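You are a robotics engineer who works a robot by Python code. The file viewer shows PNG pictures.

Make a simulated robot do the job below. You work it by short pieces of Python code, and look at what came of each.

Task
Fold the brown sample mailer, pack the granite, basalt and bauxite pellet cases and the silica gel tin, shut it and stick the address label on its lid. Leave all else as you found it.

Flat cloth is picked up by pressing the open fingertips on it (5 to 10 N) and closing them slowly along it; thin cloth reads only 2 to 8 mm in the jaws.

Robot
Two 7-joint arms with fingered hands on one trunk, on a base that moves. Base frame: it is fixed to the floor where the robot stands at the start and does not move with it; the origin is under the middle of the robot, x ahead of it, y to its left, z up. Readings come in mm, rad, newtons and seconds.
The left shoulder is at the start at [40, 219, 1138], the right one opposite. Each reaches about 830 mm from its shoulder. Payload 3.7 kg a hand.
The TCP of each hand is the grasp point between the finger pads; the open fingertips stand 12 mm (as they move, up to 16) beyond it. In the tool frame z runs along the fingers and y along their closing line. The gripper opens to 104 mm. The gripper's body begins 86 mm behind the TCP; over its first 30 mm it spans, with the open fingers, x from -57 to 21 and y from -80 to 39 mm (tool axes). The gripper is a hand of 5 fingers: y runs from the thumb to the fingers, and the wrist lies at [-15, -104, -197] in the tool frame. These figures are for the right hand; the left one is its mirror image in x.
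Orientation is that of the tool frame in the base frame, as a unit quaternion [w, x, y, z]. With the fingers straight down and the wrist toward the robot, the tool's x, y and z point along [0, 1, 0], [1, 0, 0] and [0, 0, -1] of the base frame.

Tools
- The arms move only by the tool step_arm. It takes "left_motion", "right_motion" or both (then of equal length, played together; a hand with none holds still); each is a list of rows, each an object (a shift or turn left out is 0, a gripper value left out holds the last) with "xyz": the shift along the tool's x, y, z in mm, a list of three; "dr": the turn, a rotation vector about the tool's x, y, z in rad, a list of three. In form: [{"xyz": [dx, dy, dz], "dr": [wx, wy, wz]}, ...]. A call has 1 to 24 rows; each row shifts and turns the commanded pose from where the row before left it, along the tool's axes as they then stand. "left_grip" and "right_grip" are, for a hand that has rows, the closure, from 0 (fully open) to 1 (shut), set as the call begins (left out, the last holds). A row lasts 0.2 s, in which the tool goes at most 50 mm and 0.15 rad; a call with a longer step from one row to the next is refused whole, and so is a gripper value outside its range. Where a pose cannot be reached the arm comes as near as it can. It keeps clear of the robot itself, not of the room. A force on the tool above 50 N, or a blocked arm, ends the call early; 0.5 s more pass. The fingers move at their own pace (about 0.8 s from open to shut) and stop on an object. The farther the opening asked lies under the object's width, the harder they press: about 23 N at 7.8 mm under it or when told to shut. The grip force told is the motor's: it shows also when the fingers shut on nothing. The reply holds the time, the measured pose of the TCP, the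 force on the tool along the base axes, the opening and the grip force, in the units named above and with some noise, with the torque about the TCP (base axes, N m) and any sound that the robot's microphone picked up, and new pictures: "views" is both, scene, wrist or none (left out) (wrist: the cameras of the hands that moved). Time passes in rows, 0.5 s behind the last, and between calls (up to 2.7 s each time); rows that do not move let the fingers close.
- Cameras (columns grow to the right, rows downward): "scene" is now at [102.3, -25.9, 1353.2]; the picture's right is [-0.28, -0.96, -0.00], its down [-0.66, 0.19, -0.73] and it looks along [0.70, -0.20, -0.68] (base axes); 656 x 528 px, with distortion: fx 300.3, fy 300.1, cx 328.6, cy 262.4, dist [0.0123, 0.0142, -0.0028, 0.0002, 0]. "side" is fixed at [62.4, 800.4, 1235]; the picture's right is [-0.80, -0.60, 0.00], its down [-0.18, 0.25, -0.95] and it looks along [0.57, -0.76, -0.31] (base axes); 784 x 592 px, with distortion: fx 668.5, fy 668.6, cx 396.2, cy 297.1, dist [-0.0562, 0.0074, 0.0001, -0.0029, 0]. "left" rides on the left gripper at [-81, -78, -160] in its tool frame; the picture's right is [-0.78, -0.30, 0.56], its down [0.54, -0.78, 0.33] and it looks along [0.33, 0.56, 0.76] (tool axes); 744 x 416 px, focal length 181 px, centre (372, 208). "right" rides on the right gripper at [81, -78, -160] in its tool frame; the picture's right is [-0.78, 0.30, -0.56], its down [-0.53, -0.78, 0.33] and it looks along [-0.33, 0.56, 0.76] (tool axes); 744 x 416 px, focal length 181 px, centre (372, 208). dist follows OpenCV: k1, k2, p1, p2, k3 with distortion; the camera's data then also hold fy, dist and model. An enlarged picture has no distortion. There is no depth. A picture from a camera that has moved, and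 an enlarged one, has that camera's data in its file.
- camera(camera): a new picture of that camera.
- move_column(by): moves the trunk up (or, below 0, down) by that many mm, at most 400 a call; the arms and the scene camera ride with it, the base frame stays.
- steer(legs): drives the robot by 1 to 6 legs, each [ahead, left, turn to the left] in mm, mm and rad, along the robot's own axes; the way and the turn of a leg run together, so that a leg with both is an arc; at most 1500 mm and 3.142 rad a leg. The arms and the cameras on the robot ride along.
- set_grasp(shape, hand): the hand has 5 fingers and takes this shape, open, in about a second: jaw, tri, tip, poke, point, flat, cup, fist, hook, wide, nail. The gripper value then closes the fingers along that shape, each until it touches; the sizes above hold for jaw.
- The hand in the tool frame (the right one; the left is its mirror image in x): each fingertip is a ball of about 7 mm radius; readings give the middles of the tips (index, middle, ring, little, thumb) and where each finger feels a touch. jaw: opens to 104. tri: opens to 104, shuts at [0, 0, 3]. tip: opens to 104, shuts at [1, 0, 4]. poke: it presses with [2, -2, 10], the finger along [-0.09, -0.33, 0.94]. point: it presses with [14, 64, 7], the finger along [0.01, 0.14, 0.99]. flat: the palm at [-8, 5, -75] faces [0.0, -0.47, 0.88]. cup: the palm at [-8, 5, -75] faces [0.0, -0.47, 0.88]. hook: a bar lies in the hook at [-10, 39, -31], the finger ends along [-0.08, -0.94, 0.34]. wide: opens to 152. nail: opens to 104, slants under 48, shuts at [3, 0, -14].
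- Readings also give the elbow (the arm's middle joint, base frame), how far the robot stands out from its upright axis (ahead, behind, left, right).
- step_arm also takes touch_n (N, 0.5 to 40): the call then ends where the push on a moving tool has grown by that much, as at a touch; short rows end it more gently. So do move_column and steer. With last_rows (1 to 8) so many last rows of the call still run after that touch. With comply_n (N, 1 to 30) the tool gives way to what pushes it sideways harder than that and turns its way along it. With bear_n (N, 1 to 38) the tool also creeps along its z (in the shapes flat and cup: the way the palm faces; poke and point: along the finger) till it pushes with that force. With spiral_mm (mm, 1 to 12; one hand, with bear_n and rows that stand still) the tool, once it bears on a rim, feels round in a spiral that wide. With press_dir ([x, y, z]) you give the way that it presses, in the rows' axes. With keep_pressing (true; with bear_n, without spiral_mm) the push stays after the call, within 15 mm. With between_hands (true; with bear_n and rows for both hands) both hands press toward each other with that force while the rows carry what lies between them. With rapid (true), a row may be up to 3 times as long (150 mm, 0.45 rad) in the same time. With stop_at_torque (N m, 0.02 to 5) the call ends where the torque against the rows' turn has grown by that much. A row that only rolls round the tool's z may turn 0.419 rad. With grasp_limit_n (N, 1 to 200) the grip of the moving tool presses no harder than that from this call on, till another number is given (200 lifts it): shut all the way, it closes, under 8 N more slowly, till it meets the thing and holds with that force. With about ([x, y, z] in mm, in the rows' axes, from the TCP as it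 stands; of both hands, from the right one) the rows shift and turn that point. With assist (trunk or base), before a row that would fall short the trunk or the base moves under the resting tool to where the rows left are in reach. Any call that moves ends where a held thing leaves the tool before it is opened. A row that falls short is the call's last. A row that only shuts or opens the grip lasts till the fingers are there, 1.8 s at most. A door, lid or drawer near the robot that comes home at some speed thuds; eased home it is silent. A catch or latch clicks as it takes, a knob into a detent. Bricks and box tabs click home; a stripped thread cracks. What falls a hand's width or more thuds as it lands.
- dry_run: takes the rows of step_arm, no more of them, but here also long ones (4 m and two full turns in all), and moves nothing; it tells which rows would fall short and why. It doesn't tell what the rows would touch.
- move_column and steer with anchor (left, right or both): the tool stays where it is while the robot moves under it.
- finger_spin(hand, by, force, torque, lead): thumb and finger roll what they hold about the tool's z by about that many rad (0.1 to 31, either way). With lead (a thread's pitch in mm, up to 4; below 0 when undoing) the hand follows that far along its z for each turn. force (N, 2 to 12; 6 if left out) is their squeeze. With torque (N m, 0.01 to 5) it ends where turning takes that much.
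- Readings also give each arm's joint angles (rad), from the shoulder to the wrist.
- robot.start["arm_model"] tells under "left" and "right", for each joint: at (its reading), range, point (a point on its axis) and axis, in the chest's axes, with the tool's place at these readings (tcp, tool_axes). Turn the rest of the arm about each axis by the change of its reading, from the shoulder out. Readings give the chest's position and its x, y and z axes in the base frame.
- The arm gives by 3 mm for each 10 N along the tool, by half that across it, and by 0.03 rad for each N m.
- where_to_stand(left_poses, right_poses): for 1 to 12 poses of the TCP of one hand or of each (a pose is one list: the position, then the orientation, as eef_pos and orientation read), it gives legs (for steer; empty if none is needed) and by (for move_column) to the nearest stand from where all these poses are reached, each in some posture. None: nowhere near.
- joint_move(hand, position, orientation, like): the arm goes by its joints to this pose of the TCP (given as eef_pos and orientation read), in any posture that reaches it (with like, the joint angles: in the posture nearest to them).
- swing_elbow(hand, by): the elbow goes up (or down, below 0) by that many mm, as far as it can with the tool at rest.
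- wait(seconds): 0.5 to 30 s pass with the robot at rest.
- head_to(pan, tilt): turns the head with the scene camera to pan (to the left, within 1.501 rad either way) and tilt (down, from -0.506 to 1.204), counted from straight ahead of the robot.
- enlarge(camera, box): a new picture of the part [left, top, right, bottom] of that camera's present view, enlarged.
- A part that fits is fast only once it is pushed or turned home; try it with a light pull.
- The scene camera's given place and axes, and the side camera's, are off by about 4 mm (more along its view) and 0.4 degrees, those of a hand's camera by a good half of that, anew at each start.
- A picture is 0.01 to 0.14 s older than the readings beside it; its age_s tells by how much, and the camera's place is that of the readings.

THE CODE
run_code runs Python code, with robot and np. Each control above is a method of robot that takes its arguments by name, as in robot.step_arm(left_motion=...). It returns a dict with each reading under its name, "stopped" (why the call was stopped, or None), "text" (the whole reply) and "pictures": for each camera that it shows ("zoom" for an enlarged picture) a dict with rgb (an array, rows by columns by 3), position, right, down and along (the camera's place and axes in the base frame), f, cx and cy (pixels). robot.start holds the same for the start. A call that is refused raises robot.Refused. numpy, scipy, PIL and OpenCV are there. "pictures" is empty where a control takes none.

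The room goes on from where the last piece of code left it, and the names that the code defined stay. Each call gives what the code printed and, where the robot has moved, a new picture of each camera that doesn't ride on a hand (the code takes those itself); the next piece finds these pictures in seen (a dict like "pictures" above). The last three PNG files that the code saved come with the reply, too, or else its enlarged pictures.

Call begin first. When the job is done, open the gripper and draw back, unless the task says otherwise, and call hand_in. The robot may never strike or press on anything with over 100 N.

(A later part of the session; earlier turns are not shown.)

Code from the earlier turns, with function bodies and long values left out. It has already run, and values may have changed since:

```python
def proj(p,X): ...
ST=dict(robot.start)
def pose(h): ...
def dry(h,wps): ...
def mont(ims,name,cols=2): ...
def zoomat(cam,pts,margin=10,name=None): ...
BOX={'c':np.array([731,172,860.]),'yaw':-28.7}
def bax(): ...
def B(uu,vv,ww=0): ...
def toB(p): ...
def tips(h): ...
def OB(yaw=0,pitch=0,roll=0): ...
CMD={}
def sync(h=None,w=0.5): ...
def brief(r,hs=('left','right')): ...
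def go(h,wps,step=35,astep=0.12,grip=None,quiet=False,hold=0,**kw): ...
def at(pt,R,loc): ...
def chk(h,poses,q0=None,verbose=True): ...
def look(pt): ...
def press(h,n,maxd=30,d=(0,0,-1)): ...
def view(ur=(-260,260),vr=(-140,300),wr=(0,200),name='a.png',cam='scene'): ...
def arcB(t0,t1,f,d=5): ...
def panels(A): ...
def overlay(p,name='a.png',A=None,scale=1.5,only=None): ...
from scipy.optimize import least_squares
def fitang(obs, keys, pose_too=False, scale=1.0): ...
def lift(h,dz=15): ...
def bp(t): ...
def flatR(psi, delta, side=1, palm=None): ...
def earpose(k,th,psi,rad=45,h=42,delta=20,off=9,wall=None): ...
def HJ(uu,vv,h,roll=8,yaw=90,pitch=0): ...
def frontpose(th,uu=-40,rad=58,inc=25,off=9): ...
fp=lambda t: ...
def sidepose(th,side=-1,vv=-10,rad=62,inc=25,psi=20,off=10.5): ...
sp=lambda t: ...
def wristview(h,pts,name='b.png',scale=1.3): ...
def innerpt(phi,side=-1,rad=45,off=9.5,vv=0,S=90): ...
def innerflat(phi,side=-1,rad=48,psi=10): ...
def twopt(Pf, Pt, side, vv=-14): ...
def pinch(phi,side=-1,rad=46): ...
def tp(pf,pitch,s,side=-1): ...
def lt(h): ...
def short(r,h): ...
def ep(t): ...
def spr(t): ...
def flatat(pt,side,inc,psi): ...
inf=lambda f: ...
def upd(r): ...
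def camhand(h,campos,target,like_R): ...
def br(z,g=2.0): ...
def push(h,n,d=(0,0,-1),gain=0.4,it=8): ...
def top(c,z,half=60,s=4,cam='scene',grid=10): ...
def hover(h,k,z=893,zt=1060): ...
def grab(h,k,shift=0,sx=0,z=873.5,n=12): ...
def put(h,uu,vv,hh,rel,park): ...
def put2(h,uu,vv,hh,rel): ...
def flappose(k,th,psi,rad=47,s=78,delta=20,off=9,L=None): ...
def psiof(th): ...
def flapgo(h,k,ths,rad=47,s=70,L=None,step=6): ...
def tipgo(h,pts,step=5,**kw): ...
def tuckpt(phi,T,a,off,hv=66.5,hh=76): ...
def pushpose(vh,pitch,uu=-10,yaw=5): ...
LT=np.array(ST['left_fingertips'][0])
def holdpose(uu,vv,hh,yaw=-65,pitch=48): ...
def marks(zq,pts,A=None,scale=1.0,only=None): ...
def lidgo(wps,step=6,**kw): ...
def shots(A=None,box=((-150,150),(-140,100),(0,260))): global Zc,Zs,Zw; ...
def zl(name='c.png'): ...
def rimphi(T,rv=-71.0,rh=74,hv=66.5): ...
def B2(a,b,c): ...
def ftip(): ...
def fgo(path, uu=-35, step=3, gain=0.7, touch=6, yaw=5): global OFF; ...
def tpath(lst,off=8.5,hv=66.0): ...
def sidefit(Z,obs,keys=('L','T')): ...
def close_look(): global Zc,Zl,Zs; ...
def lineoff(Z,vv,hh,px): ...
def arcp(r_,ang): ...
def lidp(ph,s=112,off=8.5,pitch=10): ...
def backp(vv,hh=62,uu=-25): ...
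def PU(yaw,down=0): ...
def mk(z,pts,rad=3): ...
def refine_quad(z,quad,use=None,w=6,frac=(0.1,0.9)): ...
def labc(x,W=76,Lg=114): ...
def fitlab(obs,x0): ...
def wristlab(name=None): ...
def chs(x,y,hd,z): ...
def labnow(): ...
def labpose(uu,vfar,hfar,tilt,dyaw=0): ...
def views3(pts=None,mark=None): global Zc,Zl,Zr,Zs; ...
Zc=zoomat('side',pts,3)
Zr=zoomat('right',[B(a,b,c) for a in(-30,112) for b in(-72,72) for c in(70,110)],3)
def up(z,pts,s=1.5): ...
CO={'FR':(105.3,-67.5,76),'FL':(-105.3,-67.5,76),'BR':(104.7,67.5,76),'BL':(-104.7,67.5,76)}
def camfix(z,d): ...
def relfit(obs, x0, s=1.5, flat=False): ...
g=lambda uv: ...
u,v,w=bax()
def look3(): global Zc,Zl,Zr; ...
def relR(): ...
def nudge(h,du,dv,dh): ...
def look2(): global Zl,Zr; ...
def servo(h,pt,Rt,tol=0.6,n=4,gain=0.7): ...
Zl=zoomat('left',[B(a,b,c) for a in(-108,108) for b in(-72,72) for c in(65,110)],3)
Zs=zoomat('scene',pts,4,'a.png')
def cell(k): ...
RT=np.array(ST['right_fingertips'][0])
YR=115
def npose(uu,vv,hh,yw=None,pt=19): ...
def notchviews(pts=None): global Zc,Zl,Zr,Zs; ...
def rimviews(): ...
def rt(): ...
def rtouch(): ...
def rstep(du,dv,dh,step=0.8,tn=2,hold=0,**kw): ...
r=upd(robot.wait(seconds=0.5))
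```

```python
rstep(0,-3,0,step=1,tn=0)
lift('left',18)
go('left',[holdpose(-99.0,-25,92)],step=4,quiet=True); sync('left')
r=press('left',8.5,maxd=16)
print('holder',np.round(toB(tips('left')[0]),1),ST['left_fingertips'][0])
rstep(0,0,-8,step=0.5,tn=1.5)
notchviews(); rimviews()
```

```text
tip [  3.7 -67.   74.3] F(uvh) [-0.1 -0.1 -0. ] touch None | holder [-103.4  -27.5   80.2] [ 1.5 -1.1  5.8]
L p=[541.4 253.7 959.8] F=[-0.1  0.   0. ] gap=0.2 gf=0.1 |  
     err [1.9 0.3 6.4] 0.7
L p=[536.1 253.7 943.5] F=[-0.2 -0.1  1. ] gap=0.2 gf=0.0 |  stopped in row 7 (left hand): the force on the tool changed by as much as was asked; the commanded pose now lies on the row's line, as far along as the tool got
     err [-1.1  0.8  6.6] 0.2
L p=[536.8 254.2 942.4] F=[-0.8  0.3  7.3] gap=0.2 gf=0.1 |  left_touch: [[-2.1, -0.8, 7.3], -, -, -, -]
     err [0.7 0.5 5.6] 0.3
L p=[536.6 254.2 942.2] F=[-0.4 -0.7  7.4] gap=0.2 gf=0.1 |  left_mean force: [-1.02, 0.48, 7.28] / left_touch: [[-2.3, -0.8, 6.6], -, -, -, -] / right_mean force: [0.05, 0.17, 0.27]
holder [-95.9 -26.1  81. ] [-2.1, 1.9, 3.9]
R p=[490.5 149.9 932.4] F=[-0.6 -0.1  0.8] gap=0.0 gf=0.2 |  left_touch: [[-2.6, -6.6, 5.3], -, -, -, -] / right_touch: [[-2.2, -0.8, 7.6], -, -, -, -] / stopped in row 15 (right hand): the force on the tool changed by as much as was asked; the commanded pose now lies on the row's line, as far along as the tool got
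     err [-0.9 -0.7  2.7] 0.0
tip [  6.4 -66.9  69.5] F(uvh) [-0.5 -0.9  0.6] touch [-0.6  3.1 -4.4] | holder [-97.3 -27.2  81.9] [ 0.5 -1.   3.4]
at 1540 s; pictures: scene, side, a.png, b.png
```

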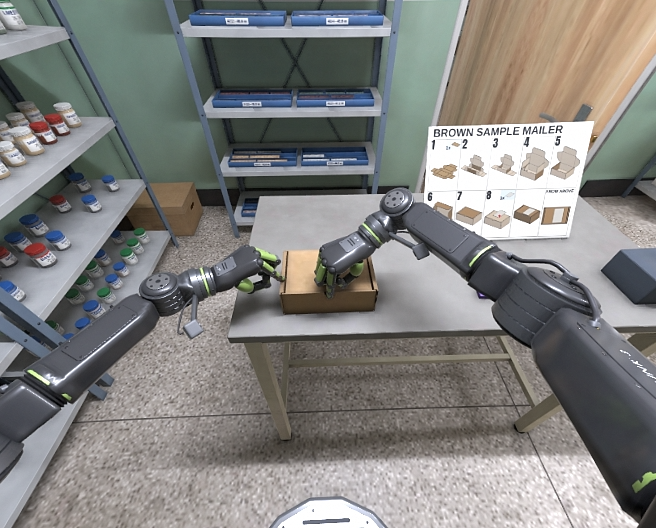

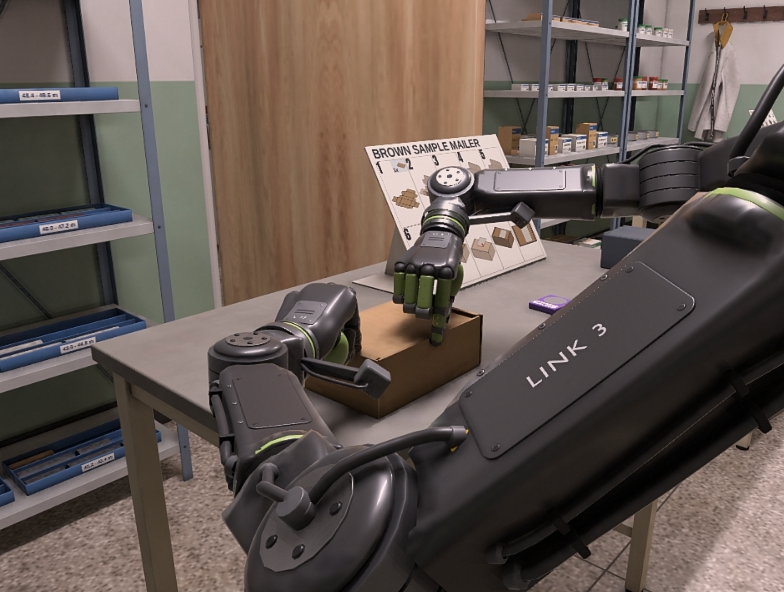

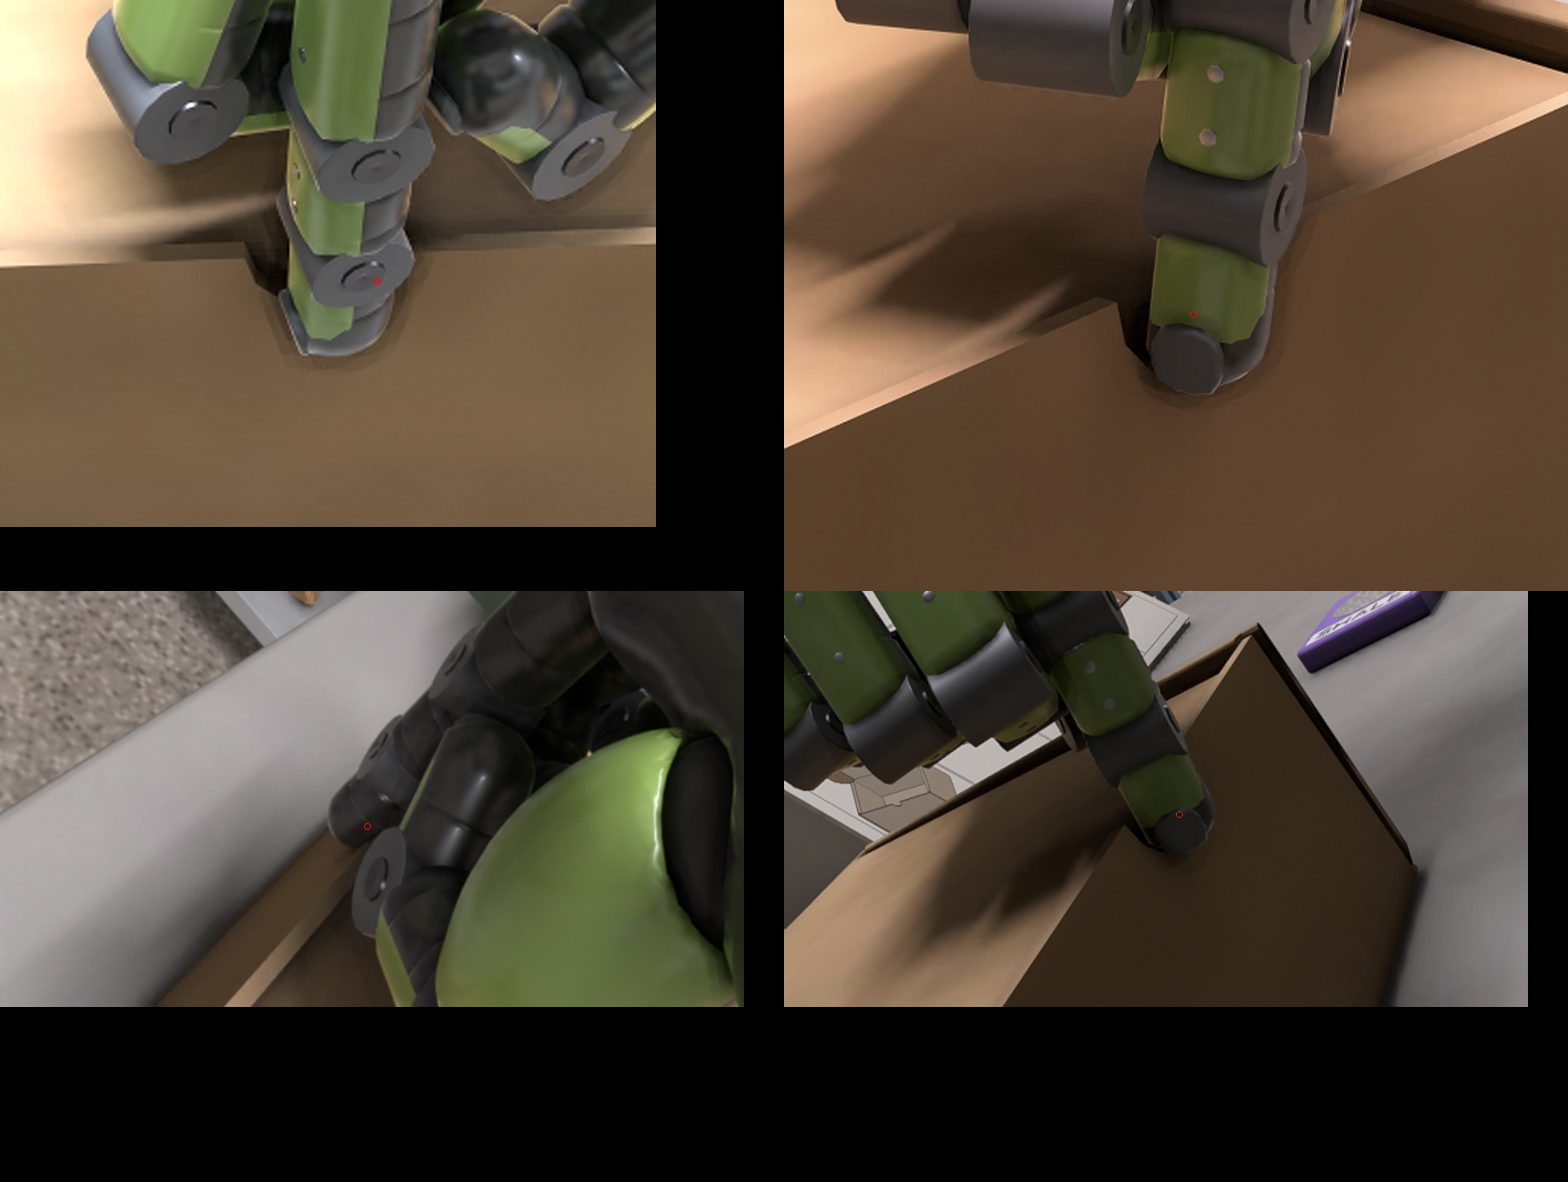

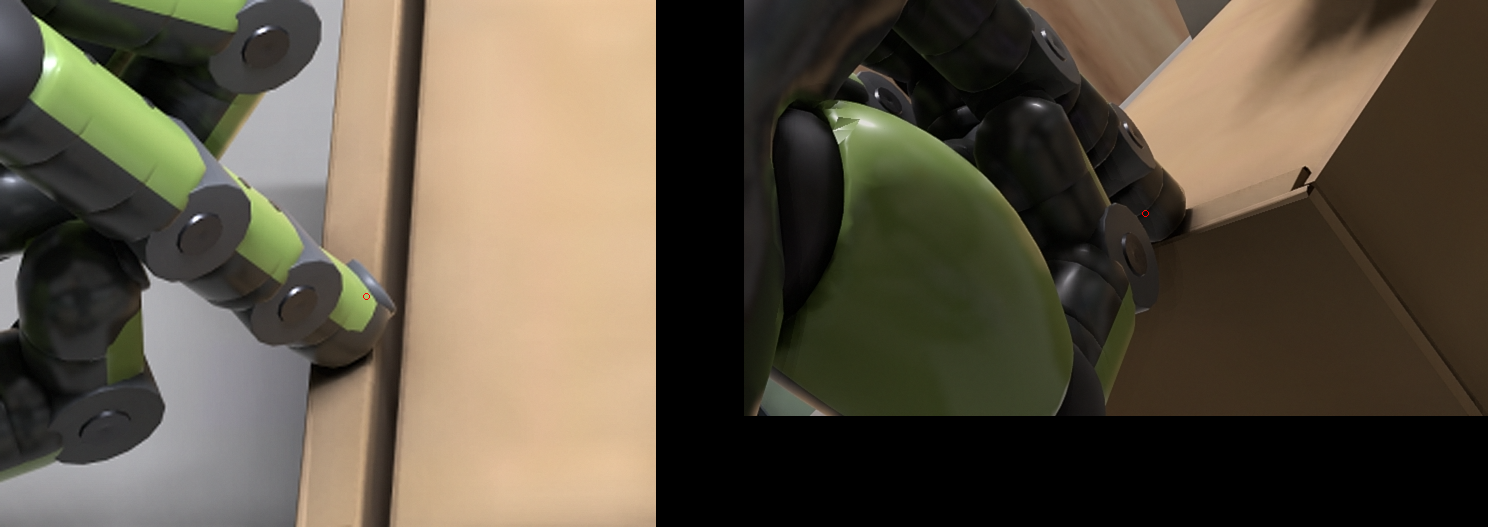

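```python
def holdL(n):
    Rl_=pose('left')[1]
    r=upd(robot.step_arm(left_motion=[{}]*6,bear_n=n,press_dir=[float(t) for t in Rl_.T@np.array([0,0,-1.])],keep_pressing=True)); CMD['left']=pose('left')
    print('holder',np.round(toB(tips('left')[0]),1),ST['left_mean force'])
holdL(9)
sync('right')
rstep(-0.5,2.5,1.2,step=0.7,tn=0)
def rbear(n,d,rows_d,nrows):
    R=pose('right')[1]; ST.pop('right_touch',None)
    rows=[{'xyz':[float(t) for t in R.T@np.array(rows_d)/nrows]} for _ in range(nrows)]
    r=upd(robot.step_arm(right_motion=rows,bear_n=n,press_dir=[float(t) for t in R.T@np.array(d)])); CMD['right']=pose('right')
    upd(robot.wait(seconds=0.5)); F=np.array(ST['right_mean force'])
    print('tip',rt(),'F(uvh)',np.round([F@u,F@v,F[2]],1),'touch',rtouch(),'| holder',np.round(toB(tips('left')[0]),1),np.round(ST['left_mean force'],1),r['stopped'])
rbear(4,v,[0,0,0],6)
notchviews()
```

```text
holder [-96.7 -25.9  80.6] [-1.37, 0.66, 6.56]
tip [  4.5 -65.5  70.3] F(uvh) [ 0.4 -1.7 -0.3] touch [-4.8  3.5 -5.3] | holder [-97.6 -26.1  81. ] [-0.2  0.2  9. ]
tip [  6.2 -61.4  69. ] F(uvh) [-0.5 -1.8  0.1] touch [-0.9  4.4 -0.9] | holder [-96.1 -25.9  80. ] [ 0.3 -0.3  9.6] None
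at 1547 s; pictures: scene, side, a.png
```

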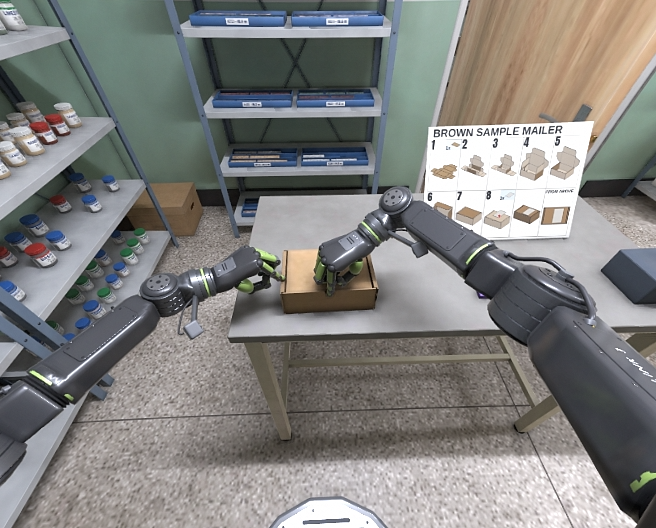

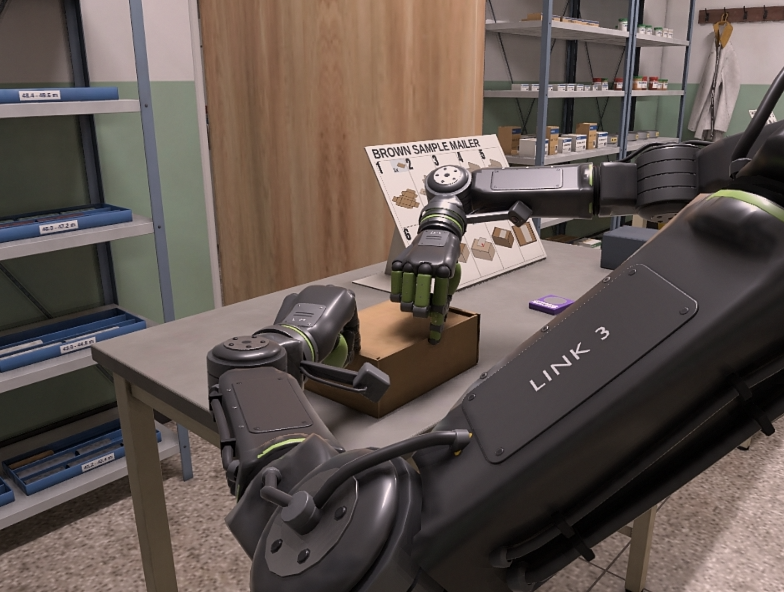

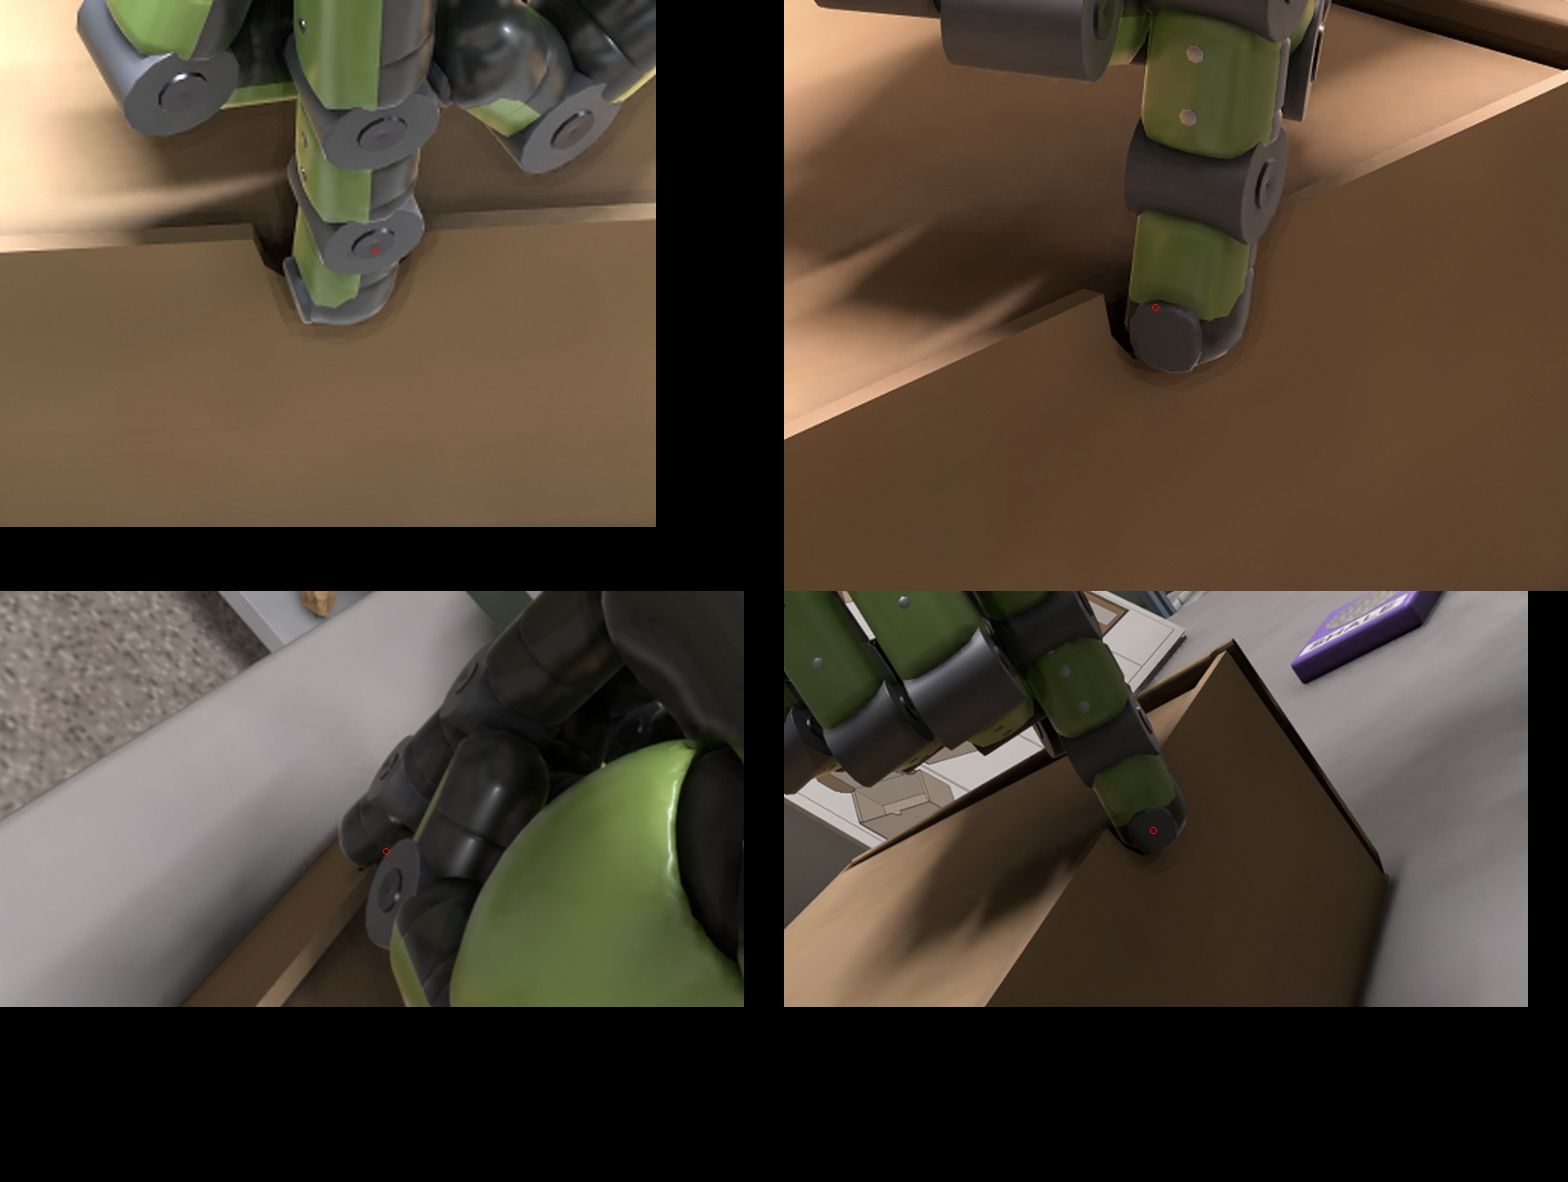

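```python
rstep(0,0.8,3,step=0.5,tn=0)
rstep(0,0.5,4,step=0.5,tn=0)
notchviews()
```

```text
tip [  4.6 -63.2  72.5] F(uvh) [ 0.  -0.   0.1] touch None | holder [-95.1 -25.6  81.1] [-1.6  2.8  8.6]
tip [  5.1 -61.4  75.8] F(uvh) [ 0.  -0.1  0.1] touch None | holder [-95.2 -25.6  81. ] [-1.6  2.4  8.4]
at 1552 s; pictures: scene, side, a.png
```

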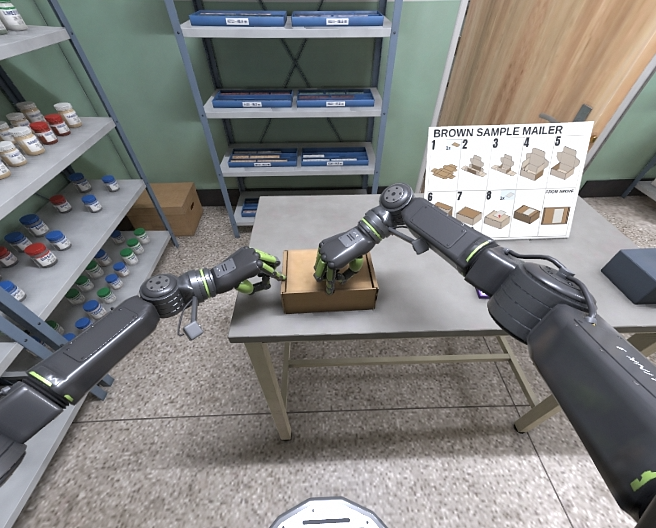

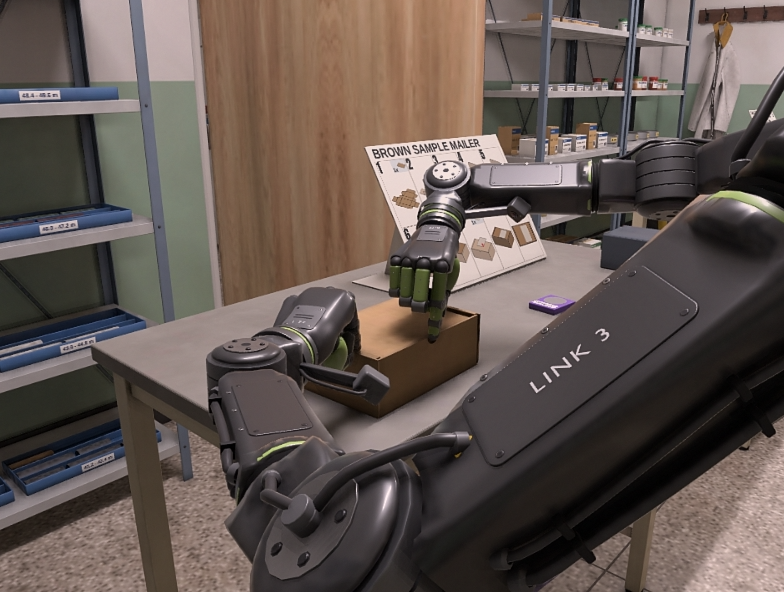

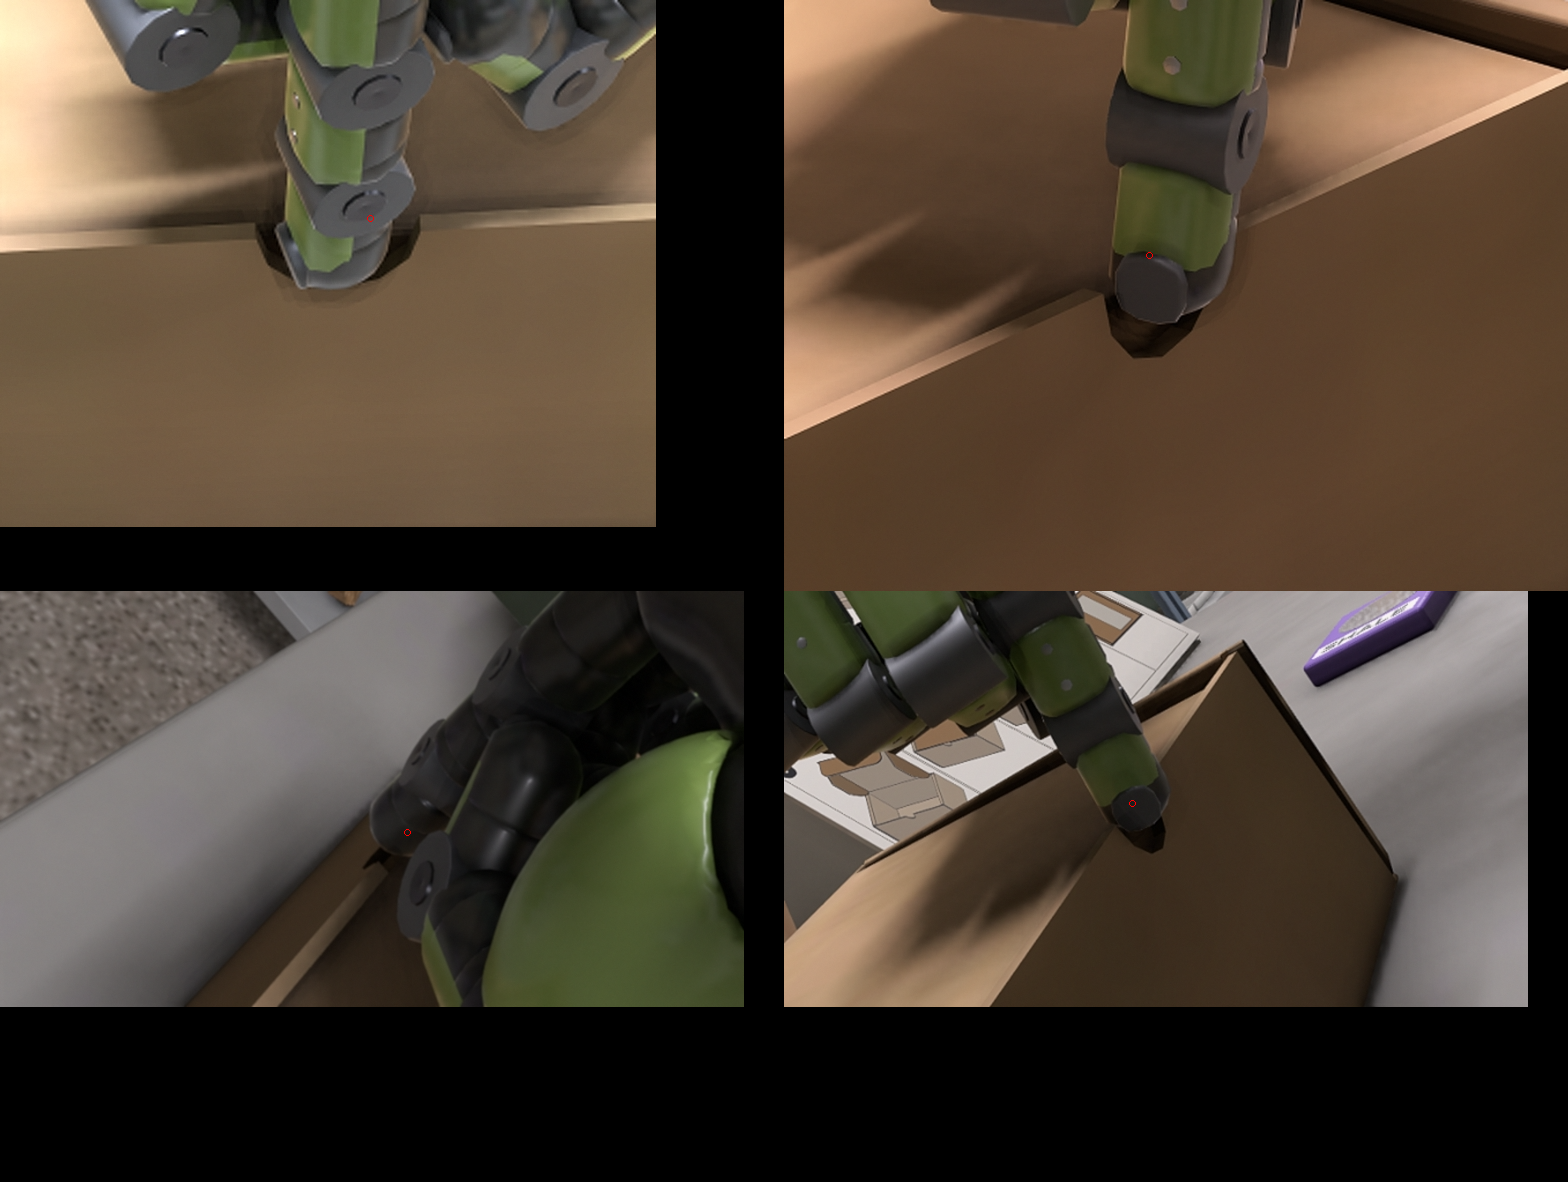

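```python
holdL(12)
rstep(1.0,-2.5,-3.8,step=0.7,tn=0)
for k in range(5):
    t=rt(); F=np.array(ST['right_mean force'])
    if F@v<-1.6: break
    rstep(np.clip(6.5-t[0],-1,1)*0.5,1.2,np.clip(71.6-t[2],-1,1)*0.6,step=0.4,tn=0)
rstep(0,2.2,4,step=0.4,tn=0)
notchviews()
```

```text
holder [-94.6 -24.3  80.1] [-1.8, 3.3, 10.72]
tip [  6.4 -64.7  73.1] F(uvh) [-0.2  0.1  0.1] touch None | holder [-94.4 -24.7  79. ] [-1.   2.2 12. ]
tip [  6.6 -63.8  72.8] F(uvh) [-0.4 -0.2  0.1] touch None | holder [-94.3 -24.6  79. ] [-1.   2.4 12.1]
tip [  5.4 -61.1  73. ] F(uvh) [ 0.  -1.4  0.4] touch [ 0.4  3.6 -2.4] | holder [-94.3 -24.7  79. ] [-0.9  2.4 11.9]
tip [  5.8 -61.8  71.4] F(uvh) [-1.3 -2.2  1.3] touch [ 0.5  3.6 -2.6] | holder [-94.2 -24.6  79. ] [-0.4  1.5 12.1]
tip [  7.2 -56.3  75.1] F(uvh) [ 0.7 -2.2  0.9] touch [-4.1  3.9 -5.4] | holder [-92.2 -24.4  80.1] [-0.2  1.6 11.3]
at 1564 s; pictures: scene, side, a.png
```

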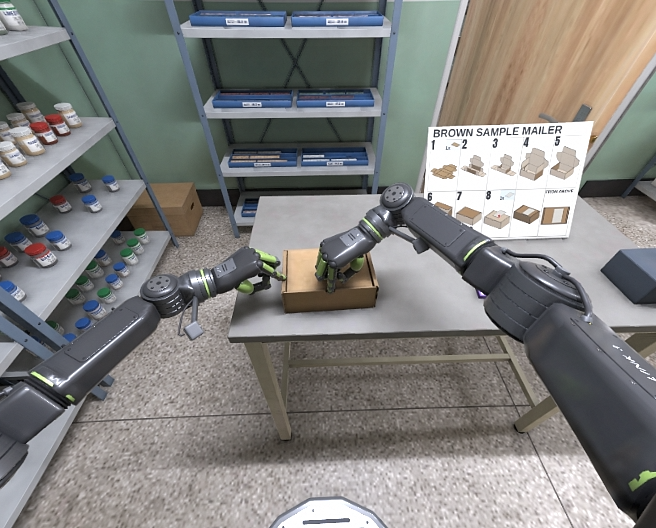

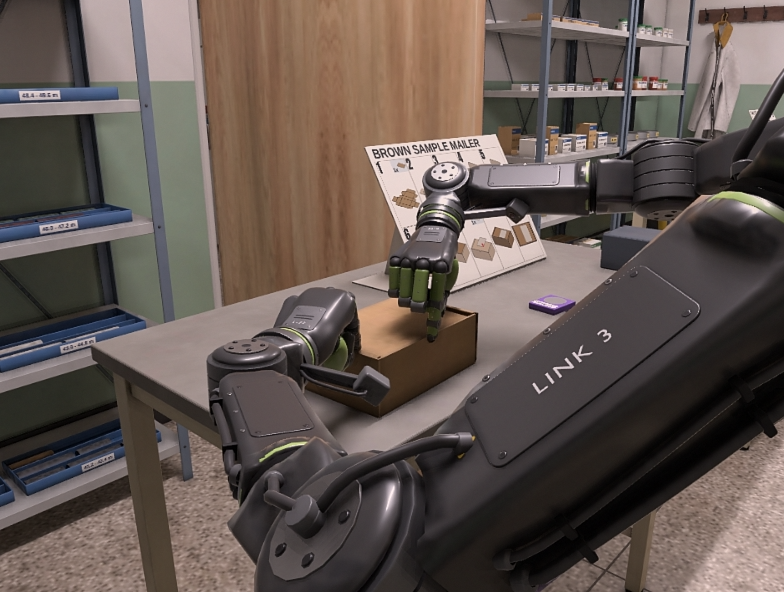

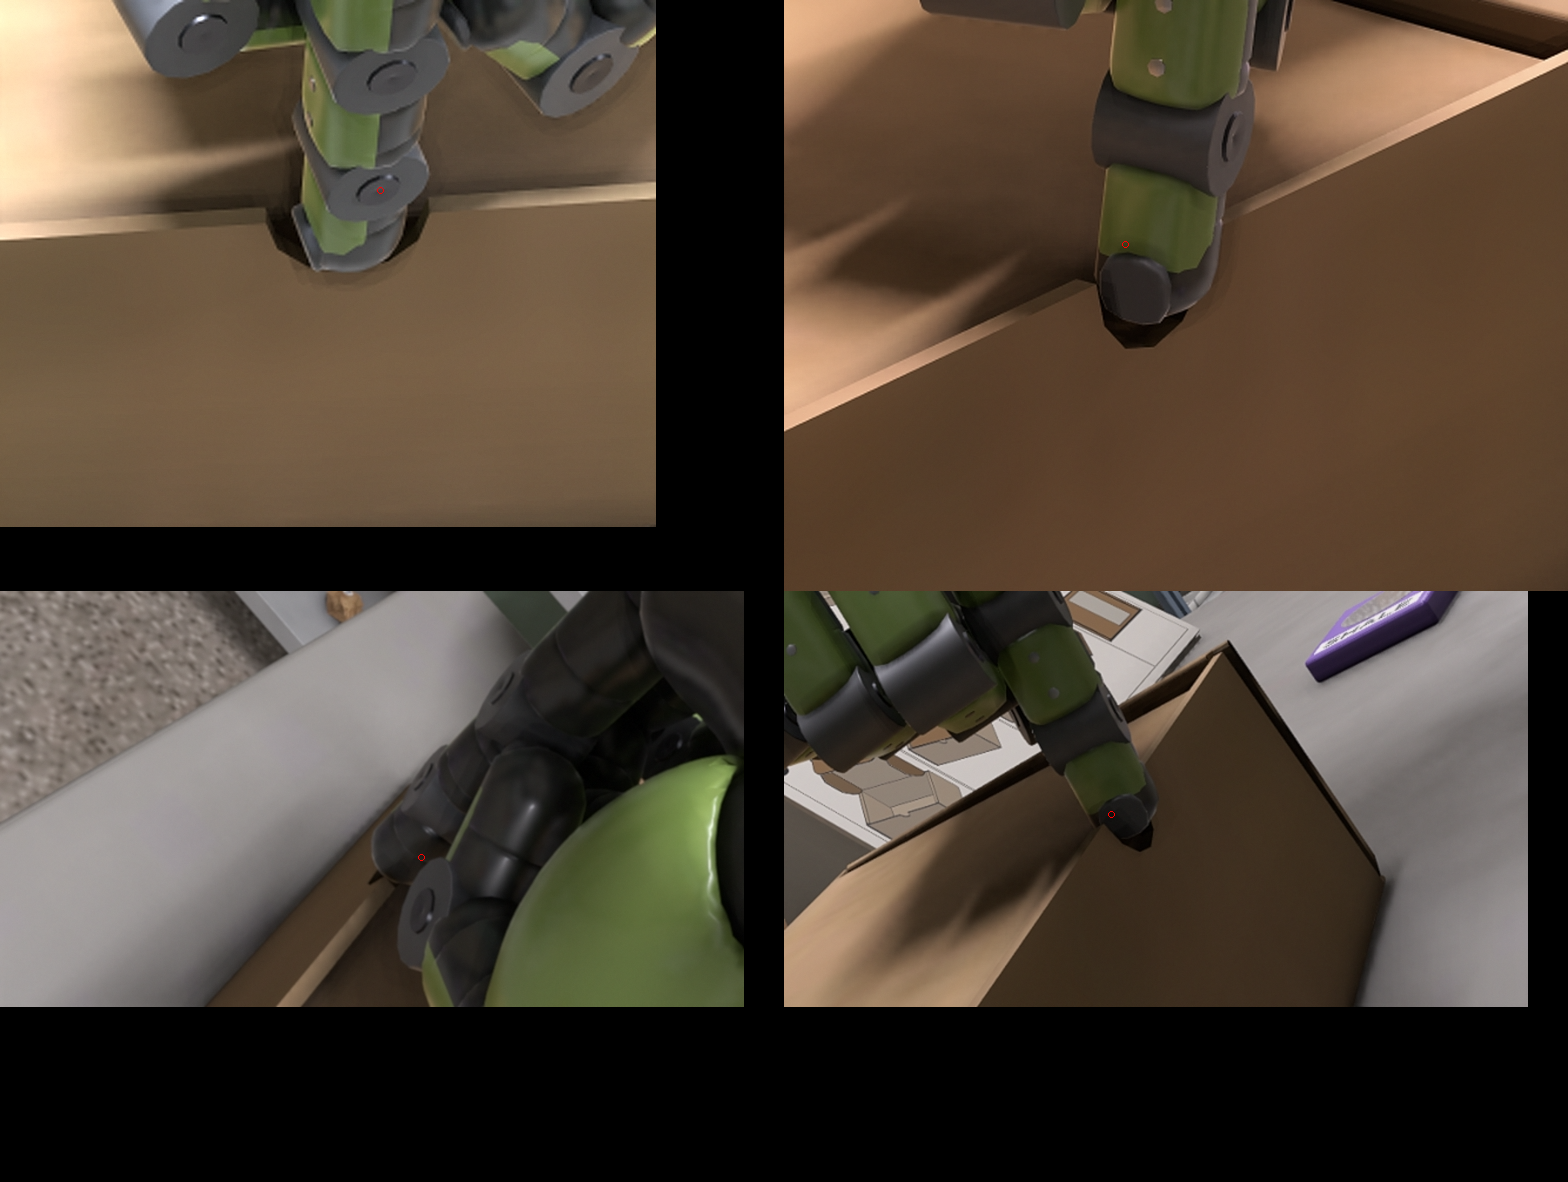

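```python
sync('right',0); p,R=CMD['right']
go('right',[(p-12*v+[0,0,3],R)],step=2,quiet=True)
go('right',[npose(60,-120,130),npose(170,-110,170)],step=20,quiet=True)
sync('left',0); p,R=CMD['left']
go('left',[(p+[0,0,22]-4*u,R)],step=3,quiet=True)
go('left',[holdpose(-190,-25,170)],step=20,quiet=True)
upd(robot.set_grasp(shape='tip',hand='left')); sync()
go('left',[(None,None)],grip=0.2,hold=3,quiet=True); print(ST['left_fingertips'],ST['left_finger_gap'])
pts=[B(a,b,c) for a in(-120,120) for b in(-80,80) for c in(0,80)]
Zs=zoomat('scene',pts,4); overlay(Zs,'a.png',only=['F','Bk','L','base'])
```

```text
L p=[538.2 257.1 953.8] F=[ 0.   0.3 -0.2] gap=0.2 gf=0.0 |  
     err [ 0.3  0.7 -7.8] 0.7
L p=[ 545.   343.  1024.8] F=[ 0.5  0.2 -0.4] gap=0.2 gf=0.1 |  
     err [-0.2 -0.6 -6.7] 0.7
[[0.0, 48.9, 4.0], [9.1, -3.8, -47.2], [25.2, -7.0, -55.7], [36.0, -7.9, -61.7], [0.1, -48.6, 2.8]] 81.8
at 1579 s; pictures: scene, side, a.png
```

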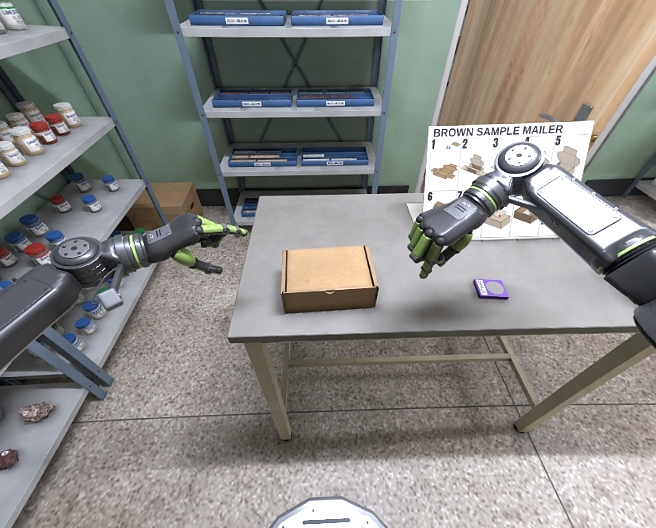

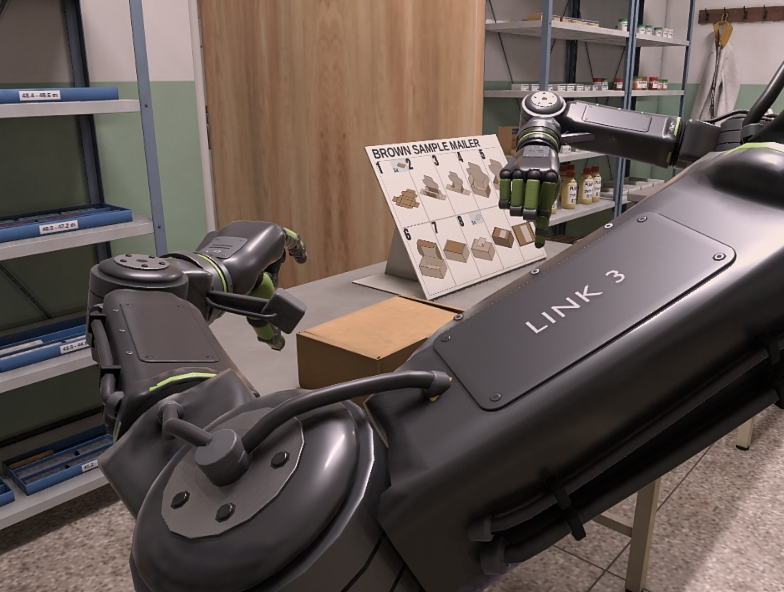

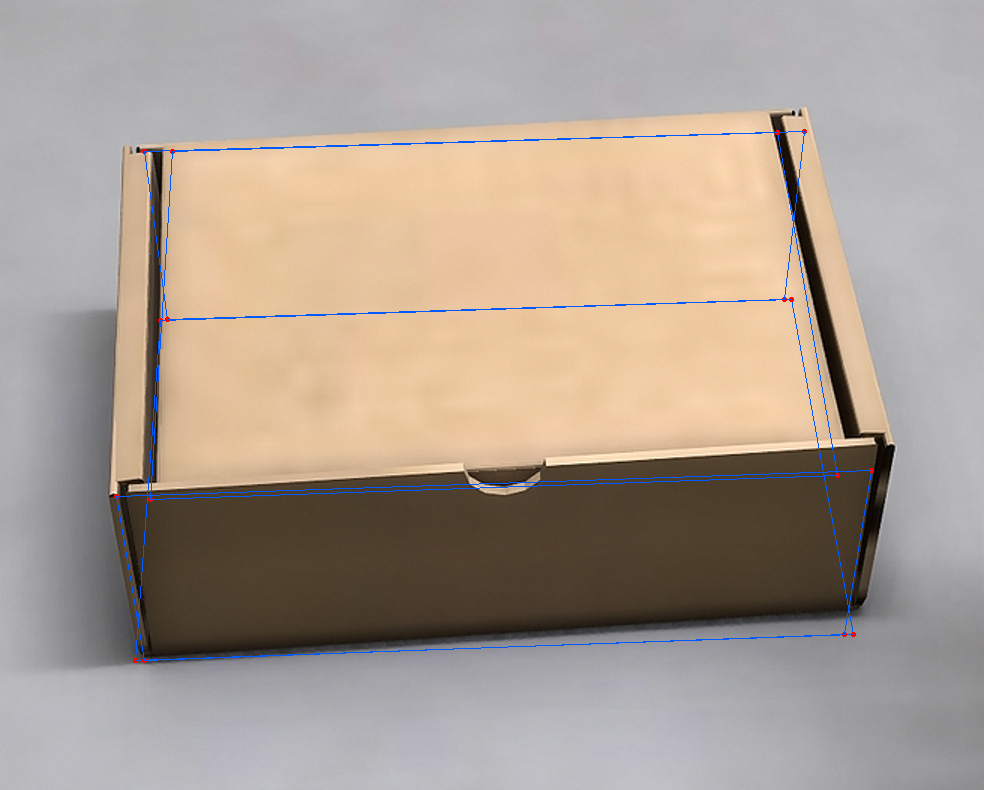

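```python
def boxfit(z,cs,s=1.5):
    global u,v,w
    c0=BOX['c'].copy(); y0=BOX['yaw']
    def f(x):
        BOX['c']=c0+[x[0],x[1],0]; BOX['yaw']=y0+x[2]
        return np.concatenate([proj(z,B(*CO[k]))[0]-((np.array(uv)+.5)/s-.5) for k,uv in cs.items()])
    r=least_squares(f,[0,0,0]); f(r.x); u,v,w=bax(); print(np.round(r.x,1),np.round(r.fun,1),BOX)
boxfit(Zs,{'FL':(111,495),'FR':(895,446),'BL':(124,147),'BR':(806,110)})
MID=np.array([0,0,3.4])
def hold2(uu,hh,vv=0,roll=-18): return at(B2(uu,vv,hh),OB(0,0,roll),MID)
sync('left',0)
CMD['left']=pose('left')
chk('left',[hold2(-170,190),hold2(-100,120),hold2(-100,82)])
go('left',[hold2(-170,190),hold2(-100,120)],step=22,astep=0.1); sync('left')
go('left',[hold2(-100,91)],step=5,touch_n=3); sync('left')
def lt2(): return np.round([toB(t) for t in tips('left')[[0,4]]],1)
print(lt2())
def rim2(name='b.png'):
    pts=[B(a,b,c) for a in(-135,-70) for b in(-70,70) for c in(70,100)]
    mont([mk(zoomat(c,pts,1),list(tips('left')[[0,4]])) for c in('scene','left','right')],name)
rim2()
```

```text
[ 5.5 -0.8  2.1] [-1.5  0.   1.  -0.8  0.   0.4  0.6 -0.1] {'c': array([560.279, 151.105, 860.   ]), 'yaw': np.float64(-2.2708608052540398)}
[ 567.  319. 1053.] e=0.000 [ 1.66  0.82 -1.64  1.74  1.19 -0.98  1.2 ] elbow [ 291.  634. 1238.]
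[565. 249. 983.] e=0.000 [ 1.54  0.64 -1.69  1.68  0.97 -0.94  1.43] elbow [ 325.  584. 1207.]
[565. 249. 945.] e=0.000 [ 1.47  0.62 -1.72  1.65  0.89 -0.88  1.47] elbow [ 325.  580. 1188.]
L p=[565.7 249.3 983.8] F=[-0.1 -0.3 -0.1] gap=82.4 gf=0.0 |  
     err [1.  0.2 0.6] 0.4
L p=[564.  248.4 955.8] F=[-0.8 -0.1 -0.2] gap=82.4 gf=0.0 |  
     err [-0.7 -0.7  1.6] 0.3
[[-95.9  48.7  91.7]
 [-96.8 -48.7  93.2]]
at 1586 s; pictures: scene, side, b.png
```

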